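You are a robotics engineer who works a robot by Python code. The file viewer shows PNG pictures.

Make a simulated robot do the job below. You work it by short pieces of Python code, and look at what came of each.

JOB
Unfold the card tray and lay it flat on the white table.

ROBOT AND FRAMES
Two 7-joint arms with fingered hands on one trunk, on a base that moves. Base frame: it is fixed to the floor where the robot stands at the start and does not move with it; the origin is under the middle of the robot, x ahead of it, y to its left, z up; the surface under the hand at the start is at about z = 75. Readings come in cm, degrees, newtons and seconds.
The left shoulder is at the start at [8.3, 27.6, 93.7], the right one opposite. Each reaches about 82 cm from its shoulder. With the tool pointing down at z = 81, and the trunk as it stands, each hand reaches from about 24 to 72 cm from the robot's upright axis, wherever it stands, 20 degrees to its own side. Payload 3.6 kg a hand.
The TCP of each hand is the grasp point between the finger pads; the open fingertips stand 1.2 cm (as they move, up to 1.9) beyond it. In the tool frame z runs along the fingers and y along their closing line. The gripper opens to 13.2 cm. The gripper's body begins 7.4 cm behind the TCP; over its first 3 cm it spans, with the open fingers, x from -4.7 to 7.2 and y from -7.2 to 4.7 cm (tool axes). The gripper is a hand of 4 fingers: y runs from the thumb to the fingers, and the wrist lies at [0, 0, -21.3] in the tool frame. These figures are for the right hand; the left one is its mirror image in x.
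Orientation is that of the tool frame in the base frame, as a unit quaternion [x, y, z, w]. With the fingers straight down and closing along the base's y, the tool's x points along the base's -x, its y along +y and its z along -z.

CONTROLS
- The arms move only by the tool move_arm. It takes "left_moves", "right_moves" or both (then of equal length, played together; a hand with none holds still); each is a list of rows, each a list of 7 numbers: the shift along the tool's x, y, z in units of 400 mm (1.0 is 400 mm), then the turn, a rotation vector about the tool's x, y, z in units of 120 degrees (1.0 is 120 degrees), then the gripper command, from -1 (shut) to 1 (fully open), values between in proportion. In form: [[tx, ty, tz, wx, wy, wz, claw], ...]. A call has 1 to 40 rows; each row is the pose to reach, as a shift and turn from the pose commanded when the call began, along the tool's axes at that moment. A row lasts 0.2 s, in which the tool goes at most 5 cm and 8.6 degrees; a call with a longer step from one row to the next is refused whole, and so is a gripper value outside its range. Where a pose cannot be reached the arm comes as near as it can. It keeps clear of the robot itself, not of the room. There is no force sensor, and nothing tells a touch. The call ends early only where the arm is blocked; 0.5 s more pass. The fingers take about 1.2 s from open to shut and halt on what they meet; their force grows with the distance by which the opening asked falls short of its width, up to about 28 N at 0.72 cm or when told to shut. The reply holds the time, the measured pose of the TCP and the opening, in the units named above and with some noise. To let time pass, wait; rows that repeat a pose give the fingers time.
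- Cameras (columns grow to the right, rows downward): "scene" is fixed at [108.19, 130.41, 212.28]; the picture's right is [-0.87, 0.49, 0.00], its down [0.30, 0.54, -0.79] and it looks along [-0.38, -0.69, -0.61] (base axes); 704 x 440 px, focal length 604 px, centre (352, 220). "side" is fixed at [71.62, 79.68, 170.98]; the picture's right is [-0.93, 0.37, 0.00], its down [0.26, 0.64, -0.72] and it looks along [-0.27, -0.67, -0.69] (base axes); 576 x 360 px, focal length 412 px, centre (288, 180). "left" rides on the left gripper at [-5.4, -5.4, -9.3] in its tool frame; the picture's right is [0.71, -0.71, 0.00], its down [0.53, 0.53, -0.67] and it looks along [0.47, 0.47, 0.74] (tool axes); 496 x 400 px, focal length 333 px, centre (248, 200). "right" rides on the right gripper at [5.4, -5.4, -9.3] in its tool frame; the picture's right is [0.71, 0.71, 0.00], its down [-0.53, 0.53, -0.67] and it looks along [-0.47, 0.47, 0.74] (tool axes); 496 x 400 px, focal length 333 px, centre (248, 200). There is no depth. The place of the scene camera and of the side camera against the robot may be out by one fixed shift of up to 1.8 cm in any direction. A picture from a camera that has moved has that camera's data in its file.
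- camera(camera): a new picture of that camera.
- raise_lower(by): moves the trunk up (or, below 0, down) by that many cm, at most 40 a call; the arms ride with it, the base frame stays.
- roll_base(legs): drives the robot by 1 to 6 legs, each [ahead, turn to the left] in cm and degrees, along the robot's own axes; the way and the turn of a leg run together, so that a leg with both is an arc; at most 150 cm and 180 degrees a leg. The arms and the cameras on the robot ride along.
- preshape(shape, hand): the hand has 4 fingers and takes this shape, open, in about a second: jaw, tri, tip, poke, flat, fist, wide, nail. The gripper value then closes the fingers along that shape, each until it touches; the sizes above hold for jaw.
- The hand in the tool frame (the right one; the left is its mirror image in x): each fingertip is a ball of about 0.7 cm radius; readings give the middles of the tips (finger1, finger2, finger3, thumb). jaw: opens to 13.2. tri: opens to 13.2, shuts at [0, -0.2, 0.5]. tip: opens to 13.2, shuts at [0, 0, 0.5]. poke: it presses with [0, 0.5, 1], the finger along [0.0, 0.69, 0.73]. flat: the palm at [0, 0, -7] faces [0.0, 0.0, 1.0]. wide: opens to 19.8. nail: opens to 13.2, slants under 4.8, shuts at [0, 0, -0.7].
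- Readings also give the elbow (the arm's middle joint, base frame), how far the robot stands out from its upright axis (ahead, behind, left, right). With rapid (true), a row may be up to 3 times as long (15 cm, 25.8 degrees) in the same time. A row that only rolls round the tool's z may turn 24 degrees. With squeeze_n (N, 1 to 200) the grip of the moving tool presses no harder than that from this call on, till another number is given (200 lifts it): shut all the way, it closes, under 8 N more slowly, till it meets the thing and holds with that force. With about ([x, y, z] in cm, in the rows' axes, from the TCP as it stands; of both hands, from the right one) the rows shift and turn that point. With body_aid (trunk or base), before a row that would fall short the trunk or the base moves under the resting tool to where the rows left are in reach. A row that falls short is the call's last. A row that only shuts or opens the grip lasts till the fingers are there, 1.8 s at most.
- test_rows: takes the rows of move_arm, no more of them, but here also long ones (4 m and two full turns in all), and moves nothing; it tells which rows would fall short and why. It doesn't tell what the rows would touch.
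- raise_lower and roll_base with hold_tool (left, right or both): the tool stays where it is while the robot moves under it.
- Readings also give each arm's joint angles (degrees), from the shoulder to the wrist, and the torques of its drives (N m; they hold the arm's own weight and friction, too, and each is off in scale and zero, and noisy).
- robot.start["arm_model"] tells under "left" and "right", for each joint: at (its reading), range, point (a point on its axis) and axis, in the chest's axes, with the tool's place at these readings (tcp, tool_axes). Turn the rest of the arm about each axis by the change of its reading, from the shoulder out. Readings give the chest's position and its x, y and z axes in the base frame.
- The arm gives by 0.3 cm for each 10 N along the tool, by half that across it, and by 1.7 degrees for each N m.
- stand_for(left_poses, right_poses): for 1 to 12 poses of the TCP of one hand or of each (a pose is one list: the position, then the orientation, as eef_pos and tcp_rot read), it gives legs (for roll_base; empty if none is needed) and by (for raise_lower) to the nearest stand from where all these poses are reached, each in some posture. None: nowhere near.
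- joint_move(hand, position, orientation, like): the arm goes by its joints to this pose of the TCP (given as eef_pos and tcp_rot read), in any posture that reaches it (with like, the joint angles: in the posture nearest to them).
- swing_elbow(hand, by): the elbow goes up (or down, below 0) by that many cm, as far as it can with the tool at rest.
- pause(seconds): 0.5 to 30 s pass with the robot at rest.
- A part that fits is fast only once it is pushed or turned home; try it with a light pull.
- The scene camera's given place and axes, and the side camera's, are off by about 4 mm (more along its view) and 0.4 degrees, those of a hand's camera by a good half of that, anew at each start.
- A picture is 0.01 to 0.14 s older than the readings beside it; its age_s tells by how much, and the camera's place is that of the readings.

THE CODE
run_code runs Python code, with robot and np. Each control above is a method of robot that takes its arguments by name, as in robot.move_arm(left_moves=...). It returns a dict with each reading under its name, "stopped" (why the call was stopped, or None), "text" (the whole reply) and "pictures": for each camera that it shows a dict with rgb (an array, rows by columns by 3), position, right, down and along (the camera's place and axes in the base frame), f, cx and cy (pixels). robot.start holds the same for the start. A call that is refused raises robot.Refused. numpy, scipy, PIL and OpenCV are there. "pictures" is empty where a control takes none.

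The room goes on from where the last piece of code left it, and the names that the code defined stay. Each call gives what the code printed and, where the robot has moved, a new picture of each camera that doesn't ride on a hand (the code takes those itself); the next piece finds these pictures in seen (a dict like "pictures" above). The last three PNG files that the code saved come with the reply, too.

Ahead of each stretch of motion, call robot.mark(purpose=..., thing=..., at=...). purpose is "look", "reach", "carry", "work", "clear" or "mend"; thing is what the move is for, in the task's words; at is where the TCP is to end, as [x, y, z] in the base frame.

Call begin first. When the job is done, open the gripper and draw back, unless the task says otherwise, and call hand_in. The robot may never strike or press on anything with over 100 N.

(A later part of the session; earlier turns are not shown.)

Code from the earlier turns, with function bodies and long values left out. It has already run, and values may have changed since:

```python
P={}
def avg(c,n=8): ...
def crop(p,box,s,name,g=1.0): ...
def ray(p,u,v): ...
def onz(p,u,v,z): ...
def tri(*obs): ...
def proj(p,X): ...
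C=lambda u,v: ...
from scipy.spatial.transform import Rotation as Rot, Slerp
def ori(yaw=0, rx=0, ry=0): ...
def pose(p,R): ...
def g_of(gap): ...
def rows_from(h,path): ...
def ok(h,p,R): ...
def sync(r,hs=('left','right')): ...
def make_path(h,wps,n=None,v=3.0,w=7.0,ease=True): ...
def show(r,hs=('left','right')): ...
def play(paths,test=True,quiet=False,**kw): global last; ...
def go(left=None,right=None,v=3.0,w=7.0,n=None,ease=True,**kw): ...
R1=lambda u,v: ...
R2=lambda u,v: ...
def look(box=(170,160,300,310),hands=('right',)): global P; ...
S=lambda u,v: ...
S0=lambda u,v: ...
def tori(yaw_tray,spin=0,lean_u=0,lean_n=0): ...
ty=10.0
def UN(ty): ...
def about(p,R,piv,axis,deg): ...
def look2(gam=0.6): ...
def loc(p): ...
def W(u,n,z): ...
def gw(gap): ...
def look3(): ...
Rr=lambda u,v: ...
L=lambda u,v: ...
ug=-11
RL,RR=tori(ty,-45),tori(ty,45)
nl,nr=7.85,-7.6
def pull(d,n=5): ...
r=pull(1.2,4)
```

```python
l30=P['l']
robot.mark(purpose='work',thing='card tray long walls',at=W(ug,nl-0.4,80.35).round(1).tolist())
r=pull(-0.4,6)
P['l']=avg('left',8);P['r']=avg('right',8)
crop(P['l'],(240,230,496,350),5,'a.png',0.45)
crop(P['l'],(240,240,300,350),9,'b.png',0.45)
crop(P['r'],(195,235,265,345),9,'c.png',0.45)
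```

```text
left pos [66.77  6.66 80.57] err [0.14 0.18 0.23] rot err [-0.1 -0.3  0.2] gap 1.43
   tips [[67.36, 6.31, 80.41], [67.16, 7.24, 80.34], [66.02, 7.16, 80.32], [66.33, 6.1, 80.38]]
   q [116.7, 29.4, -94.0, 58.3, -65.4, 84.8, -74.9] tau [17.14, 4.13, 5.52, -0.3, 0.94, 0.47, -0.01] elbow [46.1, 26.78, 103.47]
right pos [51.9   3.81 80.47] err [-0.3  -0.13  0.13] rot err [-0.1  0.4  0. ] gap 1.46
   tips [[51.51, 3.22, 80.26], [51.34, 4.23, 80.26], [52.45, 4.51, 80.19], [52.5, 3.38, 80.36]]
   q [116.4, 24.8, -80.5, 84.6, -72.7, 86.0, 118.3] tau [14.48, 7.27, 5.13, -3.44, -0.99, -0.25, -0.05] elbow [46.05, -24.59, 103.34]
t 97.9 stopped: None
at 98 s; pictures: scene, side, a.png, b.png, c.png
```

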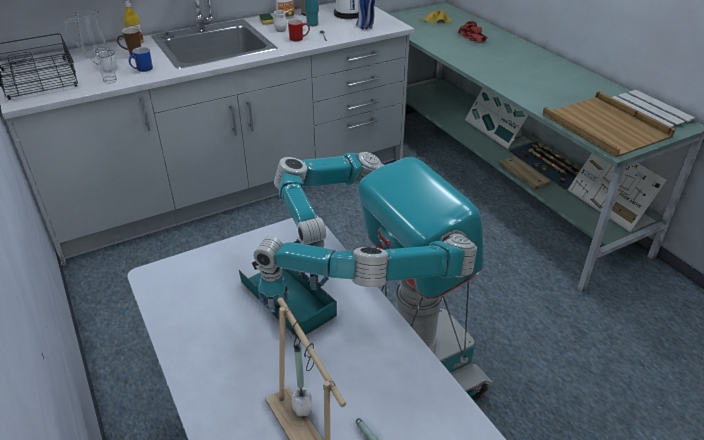

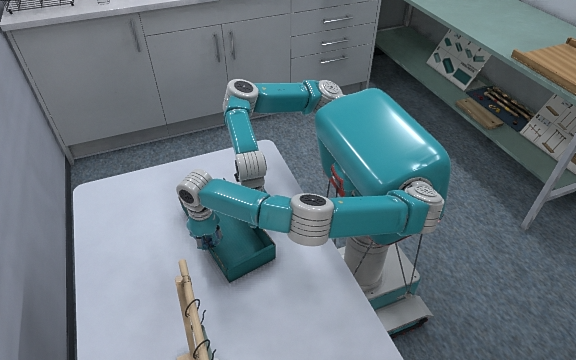

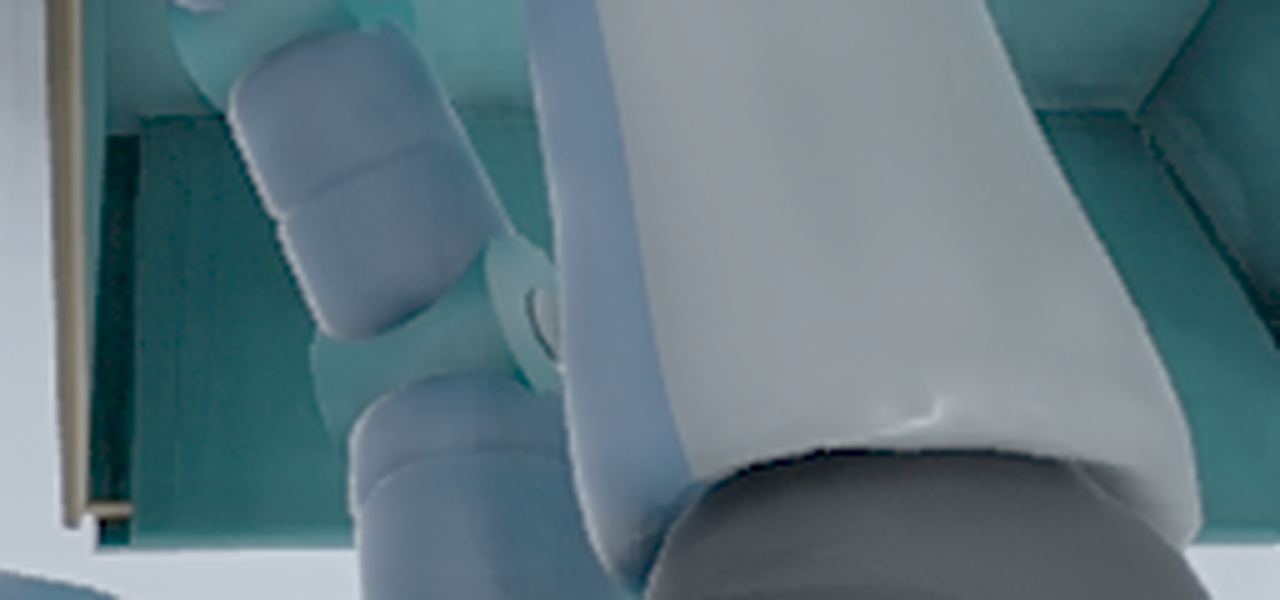

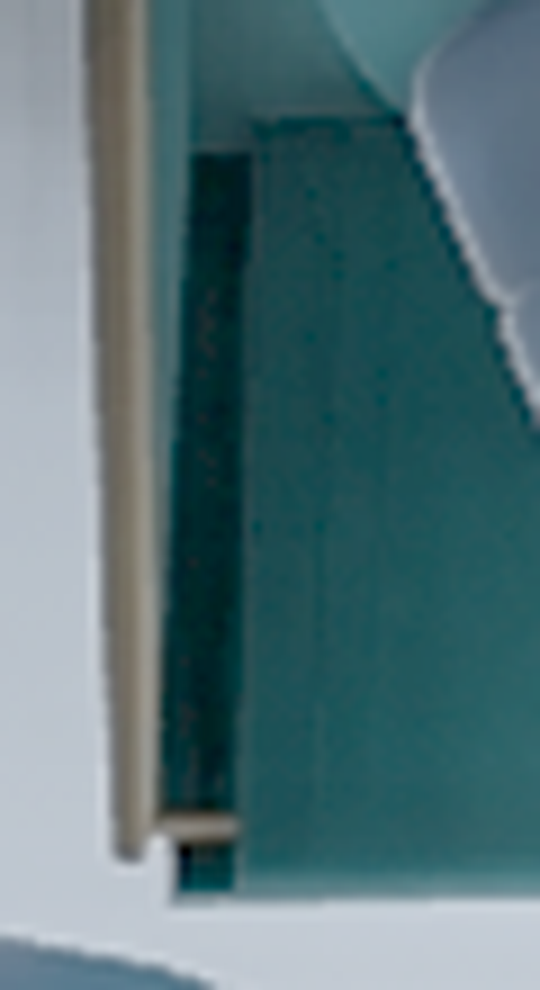

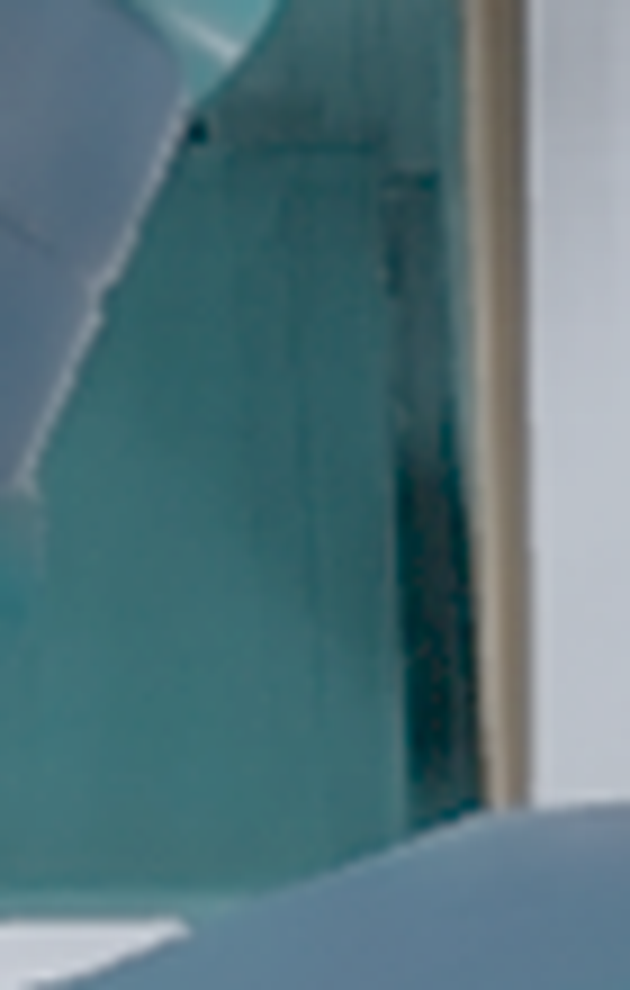

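```python
robot.mark(purpose='work',thing='card tray long walls',at=W(ug,nl+1.7,80.0).round(1).tolist())
def pull(d,n=5):
    dz=-0.1*d
    return go(left=[(W(ug,nl+d,80.3+dz),RL,-1.0)],right=[(W(ug,nr-d,80.3+dz),RR,-1.0)],n=n)
r=pull(1.7,9); print(r['left_fingertips'],r['right_fingertips'])
P['l']=avg('left',4);P['r']=avg('right',4);P['s']=avg('side',4)
crop(P['l'],(240,230,496,350),5,'a.png',0.45)
crop(P['l'],(240,240,300,350),9,'b.png',0.45)
crop(P['s'],(190,215,300,300),9,'c.png',0.55)
```

```text
left pos [67.12  6.01 80.31] err [-1.58 -0.84  0.18] rot err [-0.1  2.1 -0.7] gap 1.43
   tips [[67.69, 5.65, 80.13], [67.51, 6.58, 80.07], [66.28, 6.61, 80.05], [66.67, 5.46, 80.14]]
   q [115.8, 26.0, -93.5, 51.5, -64.1, 87.7, -79.0] tau [16.22, 16.43, -0.11, -12.7, -7.04, -5.48, -0.21] elbow [46.42, 25.49, 102.4]
right pos [51.81  3.5  80.35] err [ 1.68 -0.07  0.22] rot err [ 0.4 -1.8 -1.1] gap 1.47
   tips [[51.43, 3.04, 80.08], [51.26, 3.93, 80.13], [52.38, 4.19, 80.09], [52.43, 2.99, 80.14]]
   q [116.5, 26.3, -80.7, 88.2, -74.5, 84.5, 121.6] tau [11.95, -4.54, 7.46, 9.56, 8.22, 2.1, -0.14] elbow [45.74, -24.88, 103.27]
t 99.8 stopped: None
[[-0.68, 0.05, 0.16], [0.01, 0.7, 0.23], [1.02, 0.0, 0.29], [0.04, -0.71, 0.19]] [[0.6, 0.04, 0.25], [-0.02, 0.7, 0.21], [-0.89, -0.05, 0.28], [0.05, -0.8, 0.23]]
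at 100 s; pictures: scene, side, a.png, b.png, c.png
```

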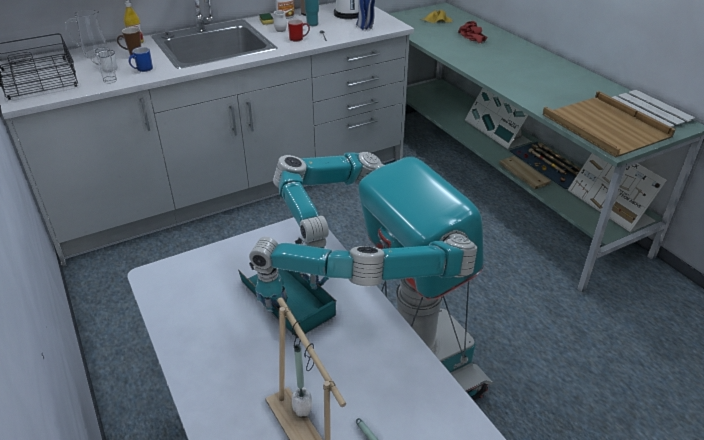

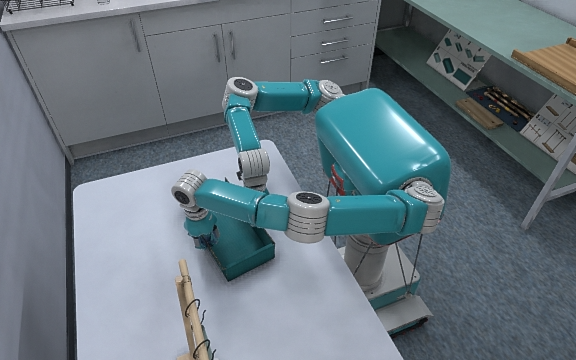

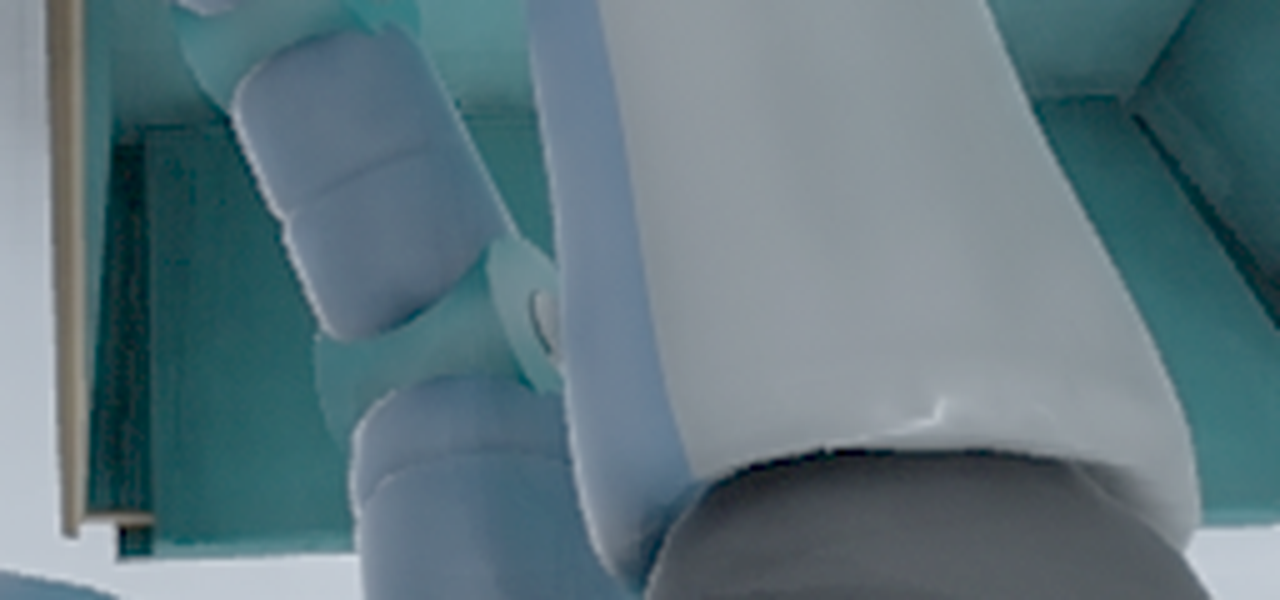

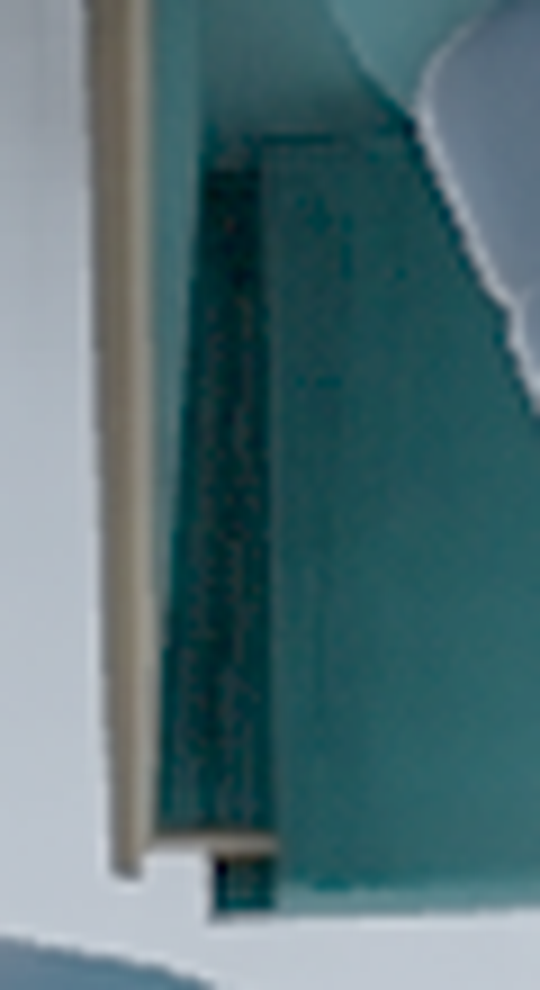

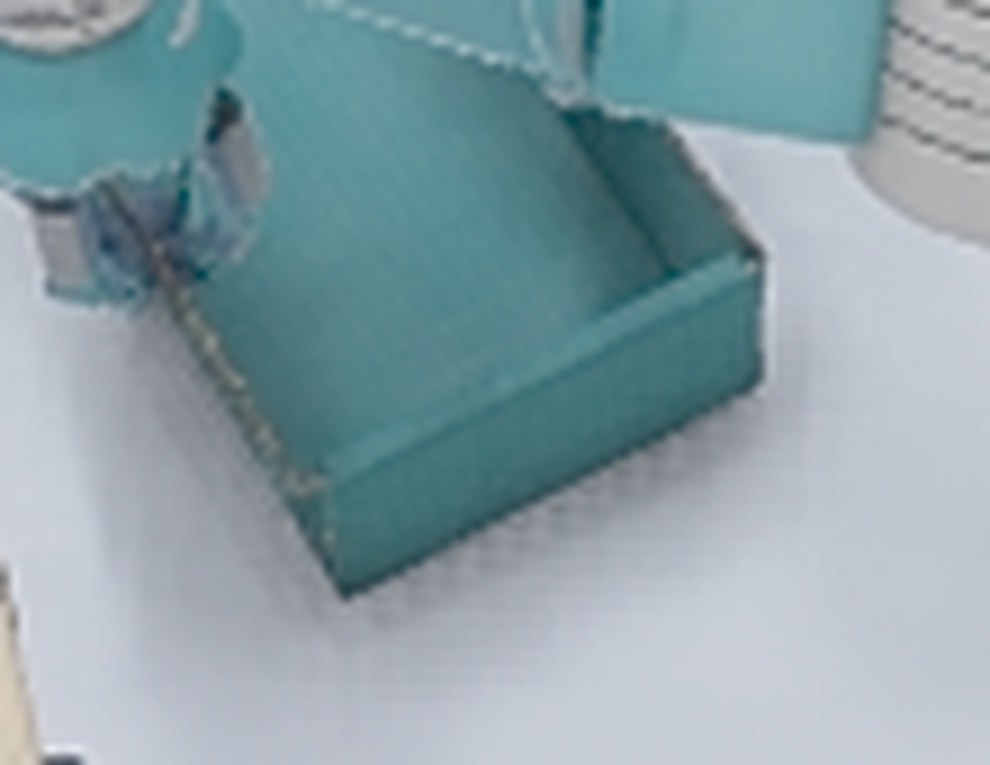

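```python
robot.mark(purpose='clear',thing='card tray long walls',at=W(ug,nl,83.5).round(1).tolist())
r=go(left=[(W(ug,nl-0.1,80.3),RL,-1.0)],right=[(W(ug,nr+0.05,80.3),RR,-1.0)],n=5,quiet=True)
r=play({'left':[(W(ug,nl-0.1,80.3),RL,g_of(4))],'right':[(W(ug,nr+0.05,80.3),RR,gw(4))]},quiet=True)
robot.mark(purpose='reach',thing='card tray end wall',at=W(-0.4,6.5,83.5).round(1).tolist())
r=go(left=[(W(ug,nl,83.3),RL,g_of(5)),(W(-5,8,84.5),tori(ty,0),g_of(8)),(W(-0.6,6.5,83.3),tori(ty,45),g_of(9))],
     right=[(W(ug,nr,83.3),RR,gw(5)),(W(-13,-4,84),tori(ty,45,12),gw(7)),(W(-12.5,0,82),tori(ty,45,22),gw(9)),(W(-12,0,78.8),tori(ty,45,22),gw(9))],v=2.0)
P['l']=avg('left',12);P['r']=avg('right',8)
crop(P['l'],(0,0,496,400),2,'a.png',0.6);crop(P['r'],(0,0,496,400),2,'b.png',0.6)
```

```text
left pos [63.74 16.64 83.42] err [-0.15  0.08  0.12] rot err [-0.2  0.2 -0.1] gap 8.93
   tips [[66.67, 20.76, 82.83], [59.43, 19.61, 82.87], [60.79, 12.49, 83.03], [67.93, 13.64, 82.76]]
   q [126.2, 48.0, -108.0, 78.6, -56.0, 78.0, 11.2] tau [14.9, 3.76, 5.06, -2.46, -0.03, -0.14, 0.03] elbow [42.11, 35.34, 109.23]
right pos [59.51  4.07 79.09] err [ 0.05 -0.13  0.29] rot err [-0.5 -0.1  0.2] gap 8.93
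   tips [[56.51, 0.18, 77.21], [55.27, 6.98, 79.96], [62.49, 8.29, 79.82], [63.65, 1.61, 77.18]]
   q [104.4, 30.0, -73.8, 75.6, -71.9, 73.8, 100.9] tau [15.82, 5.92, 6.07, -1.03, 0.17, -0.2, 0.0] elbow [47.28, -29.28, 97.67]
t 106.9 stopped: None
at 107 s; pictures: scene, side, a.png, b.png
```

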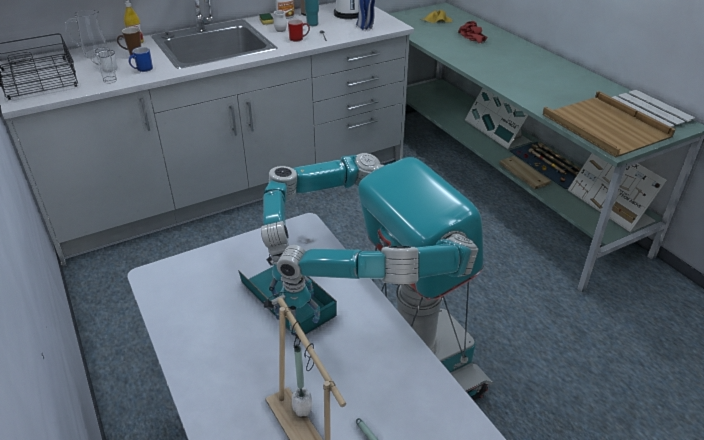

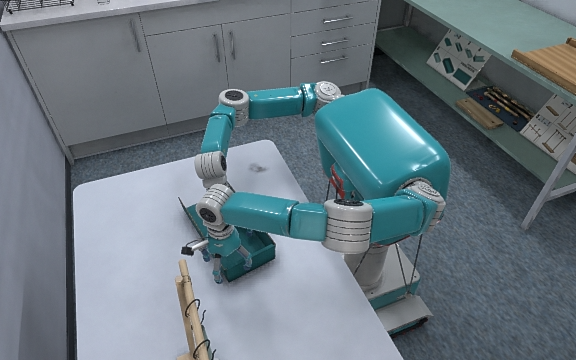

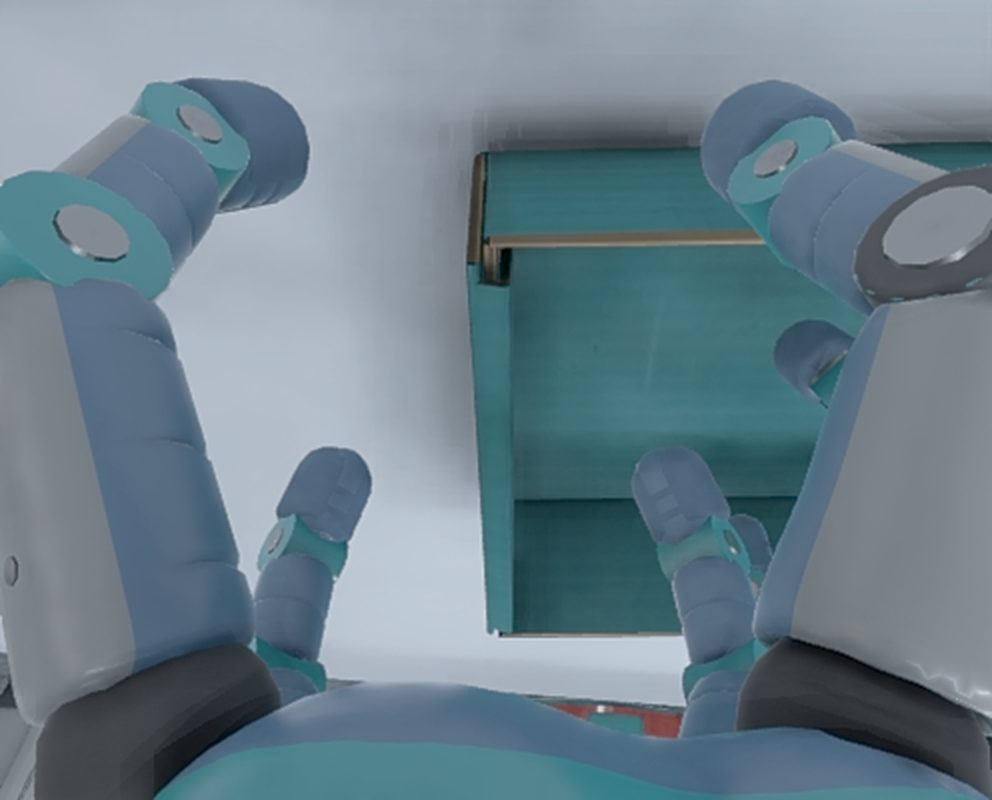

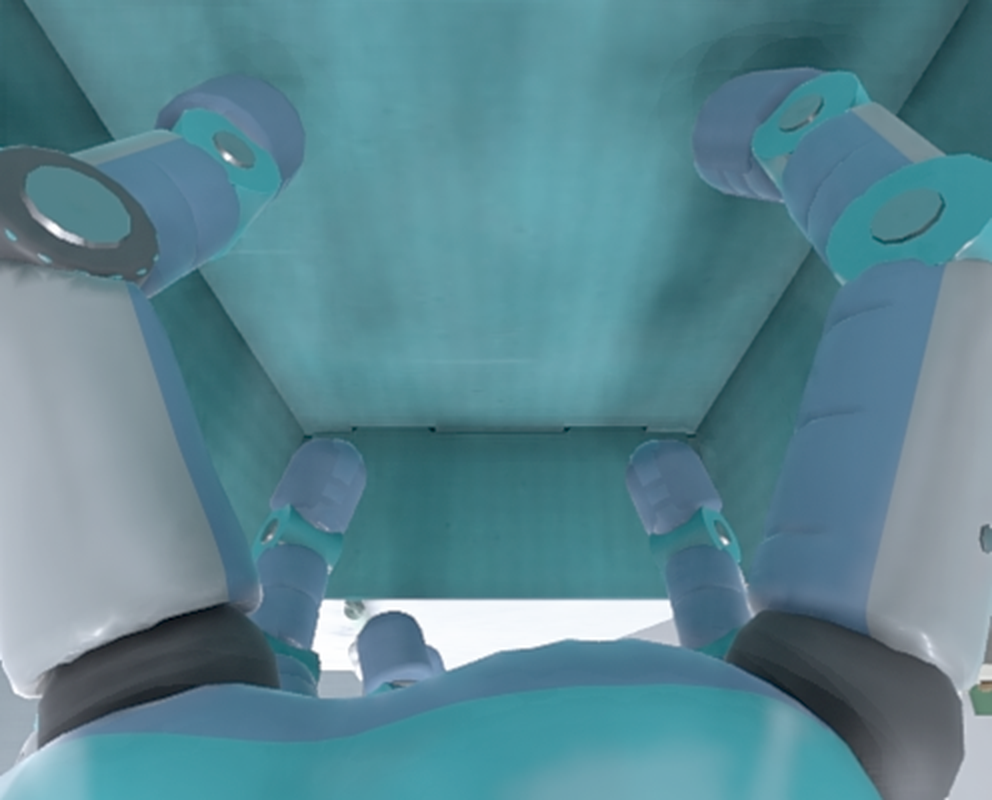

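```python
P['l']=P['l_prof']=avg('left',24);P['r']=avg('right',16)
crop(P['l'],(225,108,270,158),22,'a.png',0.55)
crop(P['l'],(220,65,275,165),10,'b.png',0.55)
crop(P['r'],(145,200,355,235),8,'c.png',0.55)
print(loc(P['l']['position']))
```

```text
[-0.6  13.97 92.63]
at 107 s; pictures: a.png, b.png, c.png
```

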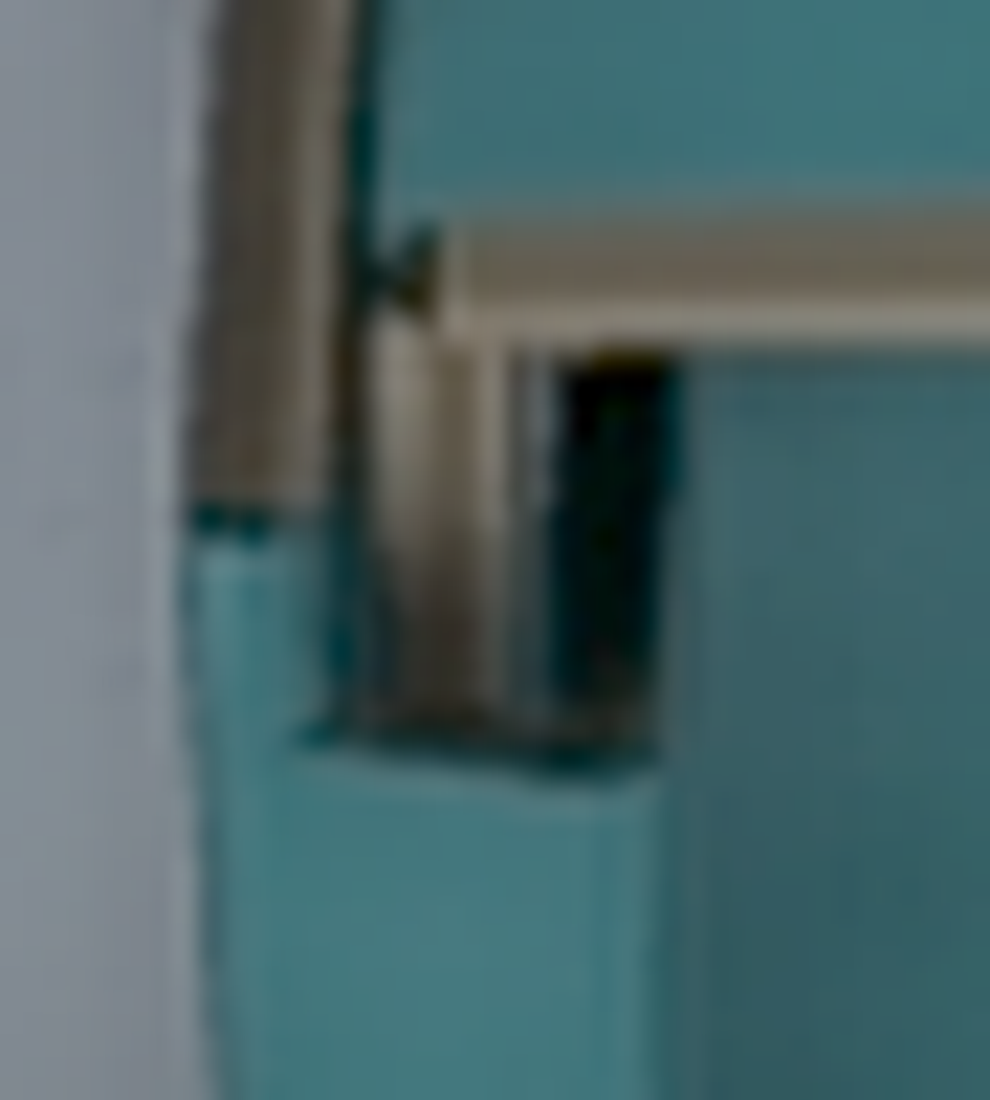

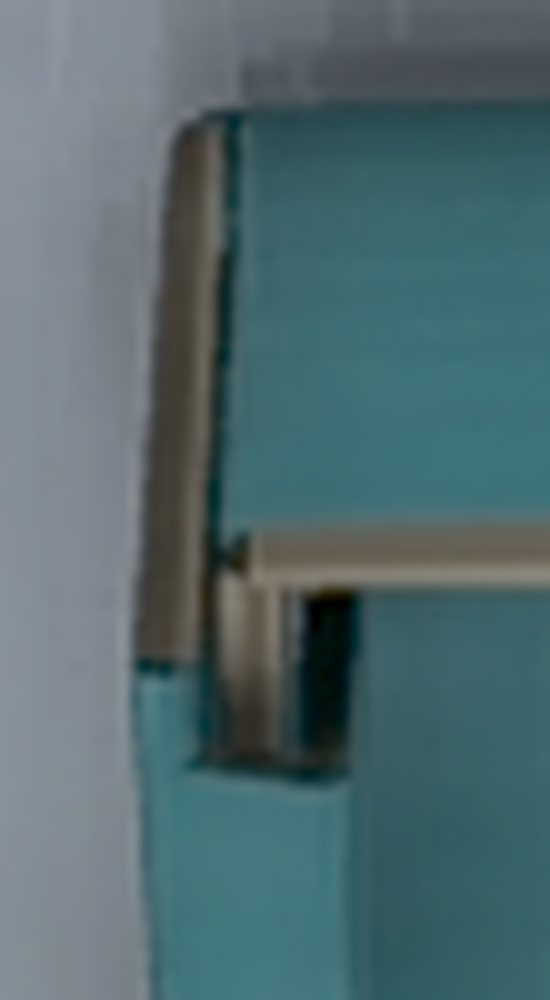

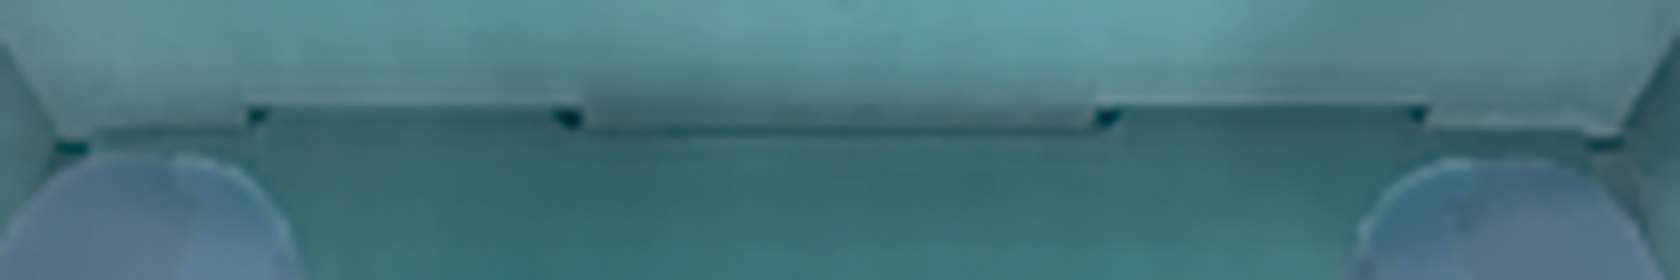

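```python
L=lambda u,v:(P['l'],u,v)
print('outer/inner top',loc(onz(*L(233.6,132),81.0)),loc(onz(*L(255.2,143),81.1)),loc(onz(*L(244,316),81.0)),loc(onz(*L(256,316),81.1)))
a=loc(onz(*L(245,150),81.05)); b=loc(onz(*L(250,314),81.05)); print(a,b)
uw=float((a[0]+b[0])/2)
Rr_=tori(ty,45,28); RLv=tori(ty,45)
robot.mark(purpose='reach',thing='card tray end wall',at=W(uw,0,80.6).round(1).tolist())
r=go(left=[(W(uw,1.0,83.2),RLv,g_of(5)),(W(uw,0,82.3),RLv,g_of(4)),(W(uw,0,80.6),RLv,g_of(3.6))],
     right=[(W(-8.6,0,78.4),Rr_,gw(6)),(W(-8.2,0,77.9),Rr_,gw(6)),(W(-8.2,0,77.1),Rr_,gw(6))],v=1.3)
r=play({'left':[(W(uw,0,80.6),RLv,-1.0)]}); print(r['left_fingertips'],[loc(np.array(r['left_eef_pos'])+Rot.from_quat(r['left_tcp_rot']).apply(t)).tolist() for t in r['left_fingertips']])
look3()
```

```text
outer/inner top [-3.00e-02  7.11e+00  8.10e+01] [-0.89  6.66 81.1 ] [-0.27 -7.23 81.  ] [-1.09 -7.05 81.1 ]
[-0.47  6.3  81.05] [-0.69 -6.88 81.05]
left pos [57.45 15.45 80.69] err [-0.03 -0.    0.09] rot err [-0.1 -0.1 -0.1] gap 3.64
   tips [[58.94, 17.51, 80.16], [55.47, 16.88, 80.2], [56.0, 13.32, 80.16], [59.55, 13.97, 80.18]]
   q [128.7, 52.7, -110.0, 97.7, -58.8, 70.0, 23.1] tau [13.73, 2.36, 5.41, -2.78, 0.03, -0.02, -0.04] elbow [40.85, 37.73, 110.6]
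right pos [58.83  7.93 77.7 ] err [ 0.03 -0.02  0.6 ] rot err [ 0.1 -0.4  0.3] gap 5.94
   tips [[56.72, 5.5, 76.09], [55.76, 9.94, 78.43], [60.9, 10.86, 78.36], [61.77, 6.4, 76.07]]
   q [101.6, 26.6, -72.5, 74.3, -72.3, 67.9, 100.6] tau [11.67, 3.87, 1.91, -0.25, -0.11, 0.43, 0.09] elbow [47.36, -27.92, 95.79]
t 109.2 stopped: None
left pos [57.43 15.42 80.72] err [-0.05 -0.03  0.12] rot err [-0.3 -0.  -0.1] gap 1.39
   tips [[58.47, 16.79, 80.23], [56.05, 16.34, 80.26], [56.77, 14.55, 80.12], [58.36, 14.71, 80.22]]
   q [128.8, 52.7, -109.9, 97.7, -58.7, 70.1, 23.1] tau [13.95, 2.63, 5.32, -2.61, -0.08, -0.04, 0.02] elbow [40.85, 37.73, 110.6]
t 110.7 stopped: None
[[-1.72, -0.06, 0.48], [0.04, 1.66, 0.46], [1.09, 0.04, 0.6], [0.04, -1.17, 0.5]] [[0.57, 1.21, 80.23], [0.54, -1.26, 80.26], [-1.34, -0.86, 80.12], [-1.46, 0.74, 80.22]]
at 111 s; pictures: scene, side, a.png, b.png, c.png
```

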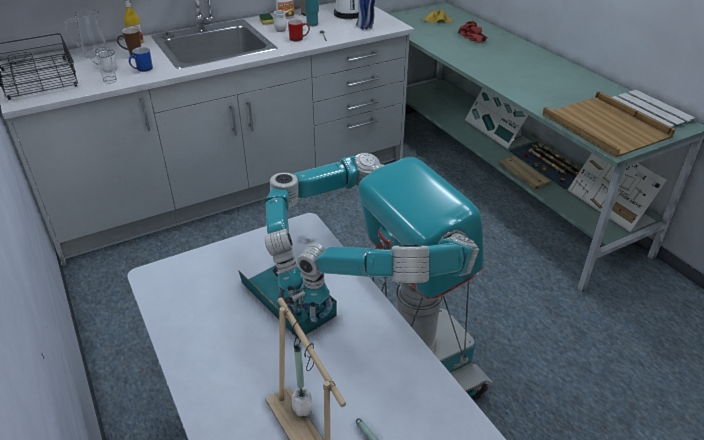

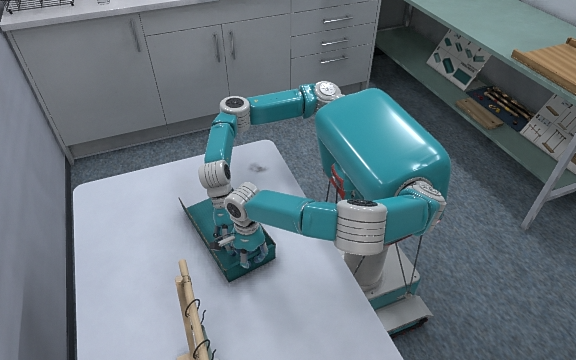

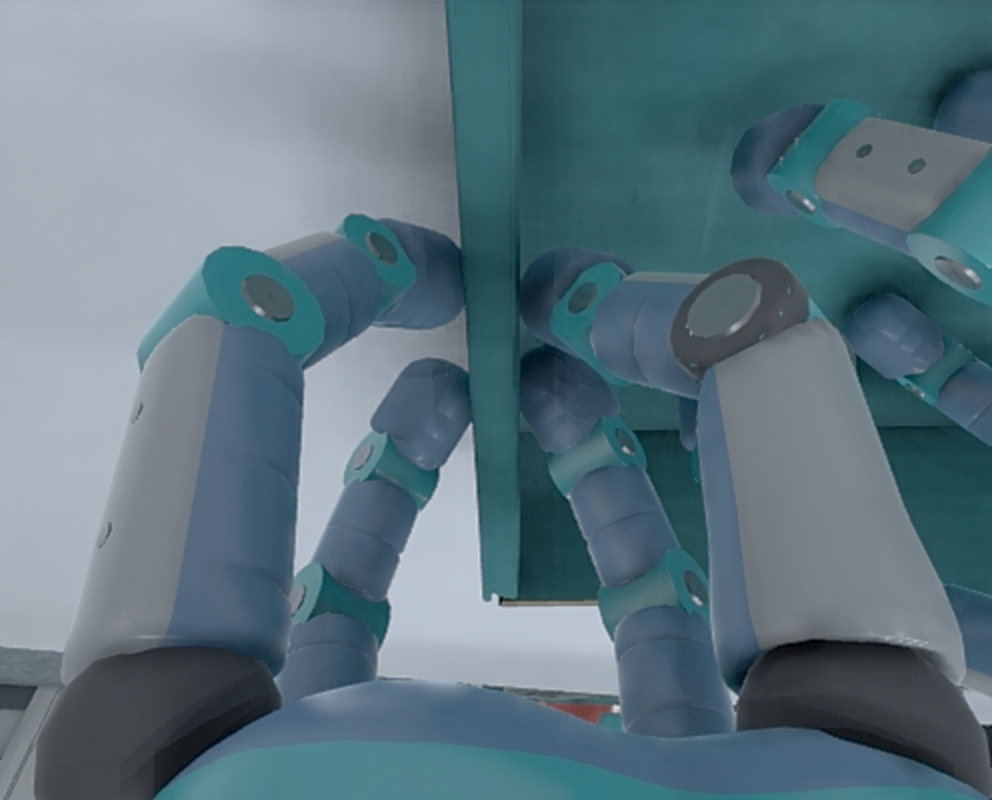

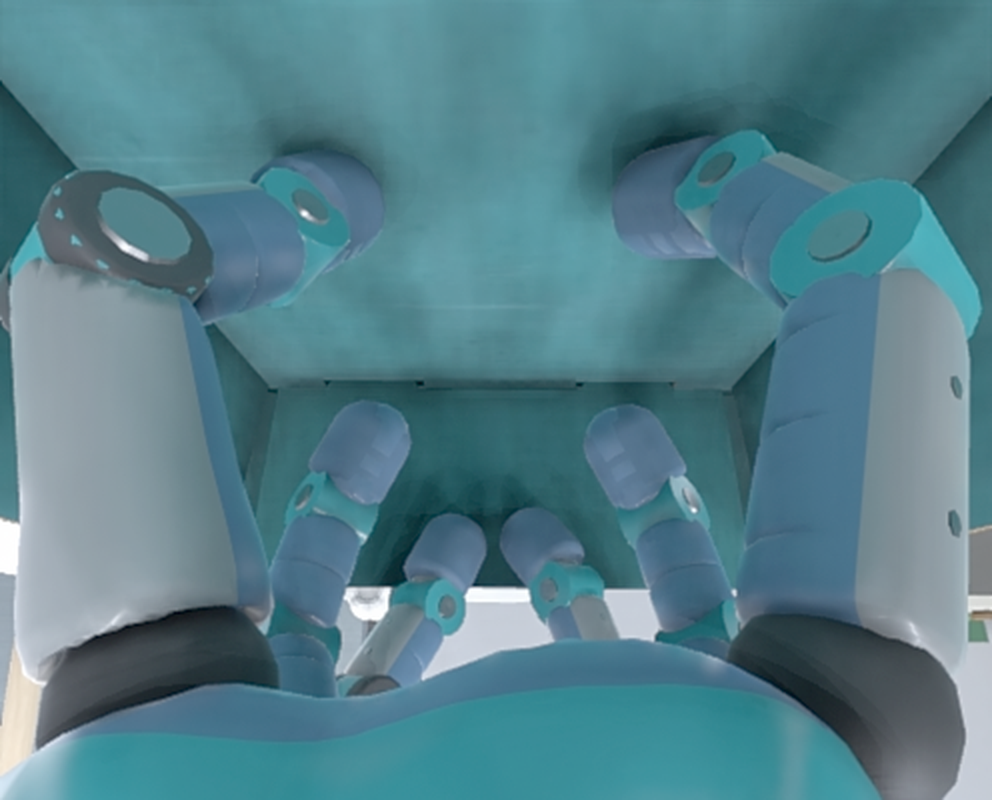

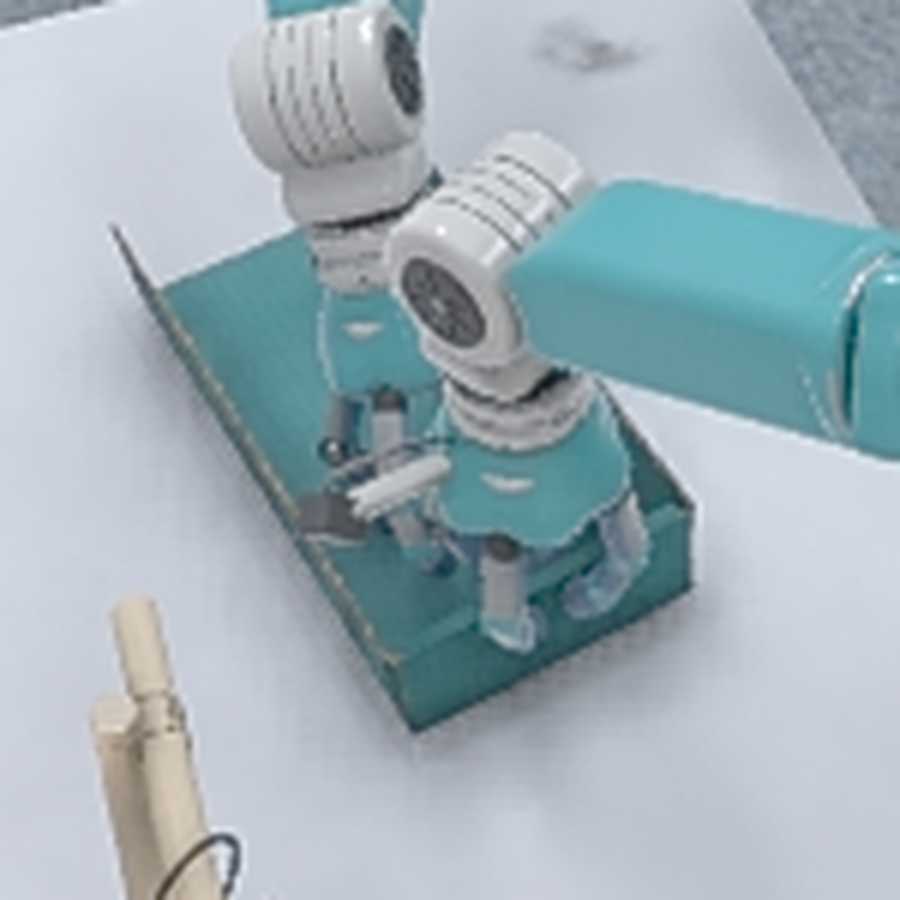

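```python
robot.mark(purpose='work',thing='card tray inner flap',at=W(uw,0,81.5).round(1).tolist())
l0=P['l']; r0=P['r']
def tips(r,h): return [loc(np.array(r[h+'_eef_pos'])+Rot.from_quat(r[h+'_tcp_rot']).apply(t)).tolist() for t in r[h+'_fingertips']]
r=go(left=[(W(uw,0,81.45),RLv,-1.0)],right=[(W(-8.2,0,76.5),Rr_,gw(6))],n=6)
print(tips(r,'left'),tips(r,'right'))
P['l']=avg('left',6);P['r']=avg('right',6)
crop(P['l'],(0,0,496,400),2,'a.png',0.6)
crop({'rgb':np.vstack([r0['rgb'][175:310,120:380],P['r']['rgb'][175:310,120:380]])},(0,0,260,270),5,'b.png',0.55)
```

```text
left pos [57.42 15.51 80.94] err [-0.06  0.06 -0.51] rot err [ 0.   0.2 -0.2] gap 1.28
   tips [[58.33, 16.66, 80.52], [56.28, 16.29, 80.43], [56.85, 14.69, 80.48], [58.18, 15.07, 80.52]]
   q [129.0, 52.7, -109.8, 97.5, -58.6, 70.6, 23.1] tau [21.79, 4.96, 10.31, -4.65, 0.48, 0.0, -0.02] elbow [40.72, 37.79, 110.7]
right pos [58.87  7.97 77.94] err [0.07 0.02 1.44] rot err [-0.2 -0.6  0.1] gap 5.92
   tips [[56.75, 5.54, 76.34], [55.81, 10.0, 78.65], [60.95, 10.9, 78.6], [61.81, 6.42, 76.33]]
   q [102.0, 26.6, -72.5, 74.3, -72.3, 68.0, 100.9] tau [5.9, 2.63, -3.36, -1.24, -1.15, 0.97, -0.03] elbow [47.06, -27.85, 95.89]
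t 112.4 stopped: None
[[0.47, 1.05, 80.52], [0.46, -1.04, 80.43], [-1.22, -0.75, 80.48], [-1.08, 0.63, 80.52]] [[-10.21, -2.44, 76.34], [-5.66, -2.59, 78.65], [-5.67, 2.63, 78.6], [-10.23, 2.69, 76.33]]
at 112 s; pictures: scene, side, a.png, b.png
```

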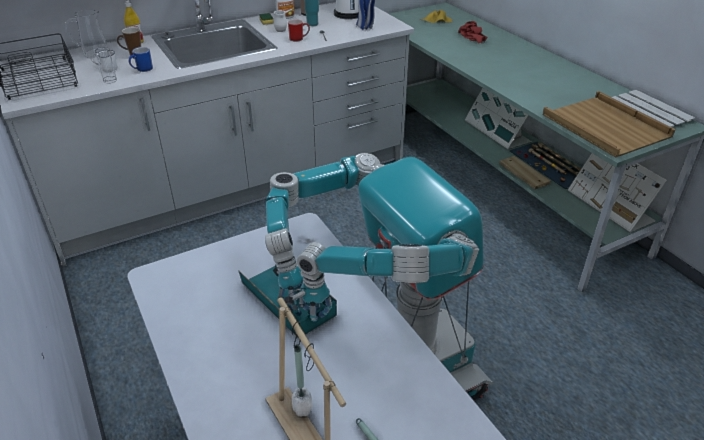

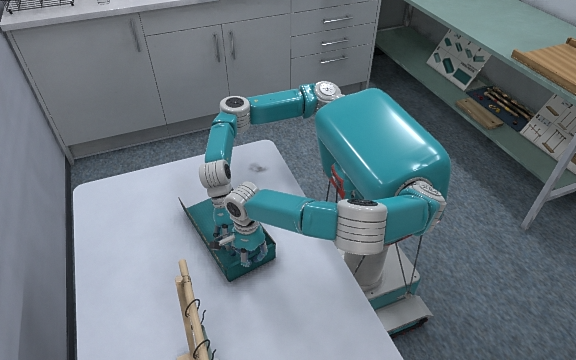

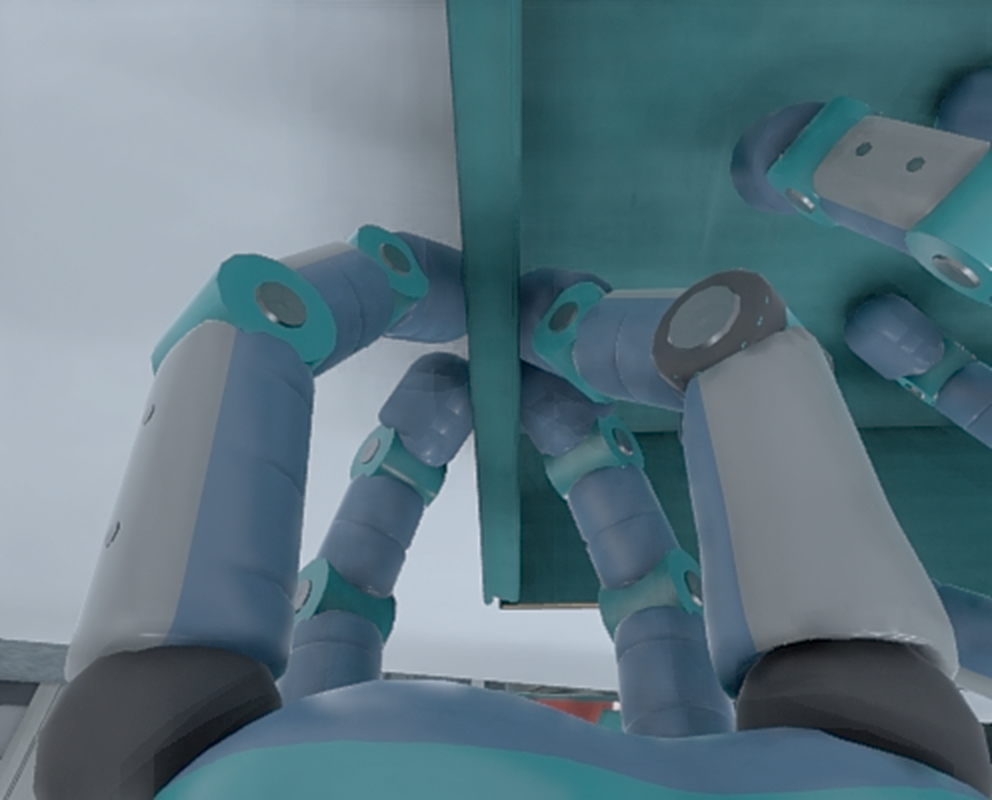

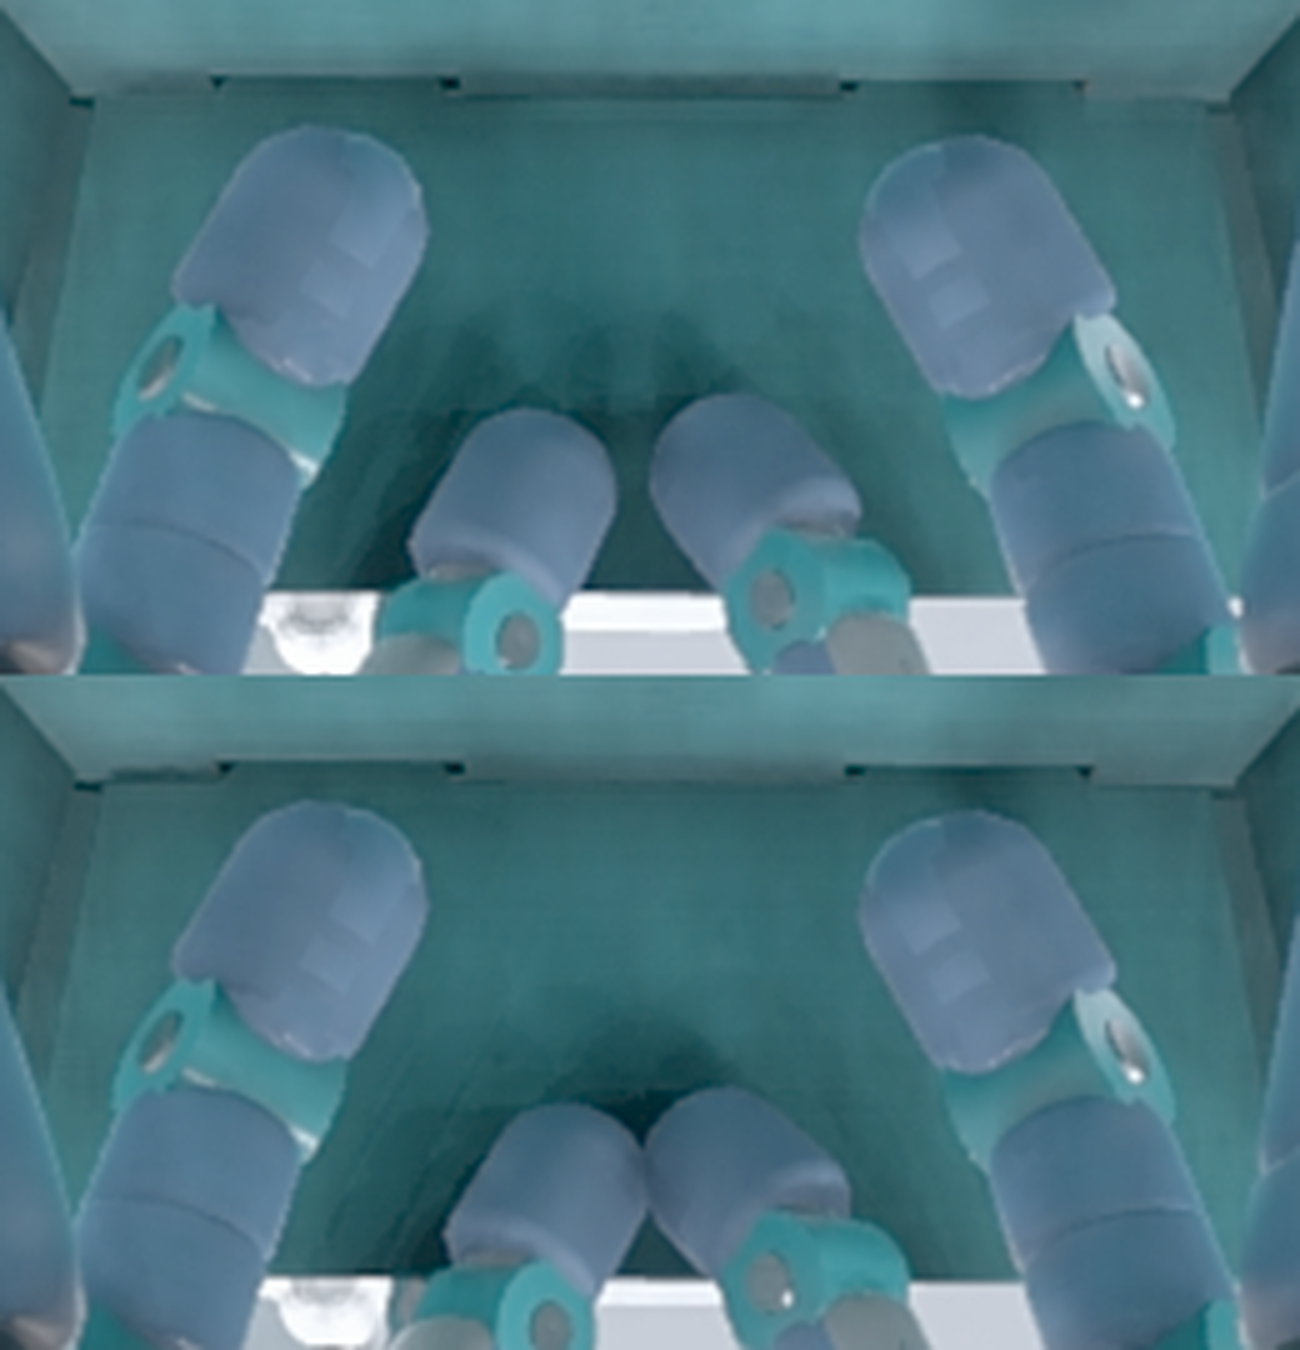

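```python
r=go(left=[(W(uw,0,82.05),RLv,-1.0)],right=[(W(-8.2,0,75.55),Rr_,gw(6))],n=6)
print(tips(r,'left'),tips(r,'right'))
r1=P['r']
P['l']=avg('left',6);P['r']=avg('right',6)
crop(P['l'],(0,0,496,400),2,'a.png',0.6)
crop({'rgb':np.vstack([r1['rgb'][175:310,120:380],P['r']['rgb'][175:310,120:380]])},(0,0,260,270),5,'b.png',0.55)
```

```text
left pos [57.31 15.47 81.09] err [-0.17  0.02 -0.96] rot err [ 0.2  0.2 -0.1] gap 1.28
   tips [[58.22, 16.63, 80.67], [56.17, 16.25, 80.59], [56.74, 14.65, 80.63], [58.07, 15.03, 80.67]]
   q [129.0, 52.7, -109.7, 97.4, -58.5, 70.9, 23.1] tau [26.06, 6.98, 13.08, -5.48, 0.68, 0.34, 0.0] elbow [40.72, 37.79, 110.7]
right pos [58.82  7.99 77.96] err [0.02 0.04 2.41] rot err [-0.3 -0.7  0. ] gap 5.92
   tips [[56.7, 5.56, 76.35], [55.76, 10.02, 78.66], [60.9, 10.92, 78.62], [61.76, 6.44, 76.36]]
   q [102.1, 26.6, -72.6, 74.5, -72.6, 67.8, 101.3] tau [-2.28, 1.1, -10.05, -1.05, -2.11, 1.64, -0.03] elbow [47.15, -27.47, 95.84]
t 114.0 stopped: None
[[0.45, 0.93, 80.67], [0.43, -1.16, 80.59], [-1.24, -0.87, 80.63], [-1.1, 0.51, 80.67]] [[-10.18, -2.48, 76.35], [-5.63, -2.64, 78.66], [-5.64, 2.58, 78.62], [-10.2, 2.65, 76.36]]
at 114 s; pictures: scene, side, a.png, b.png
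```

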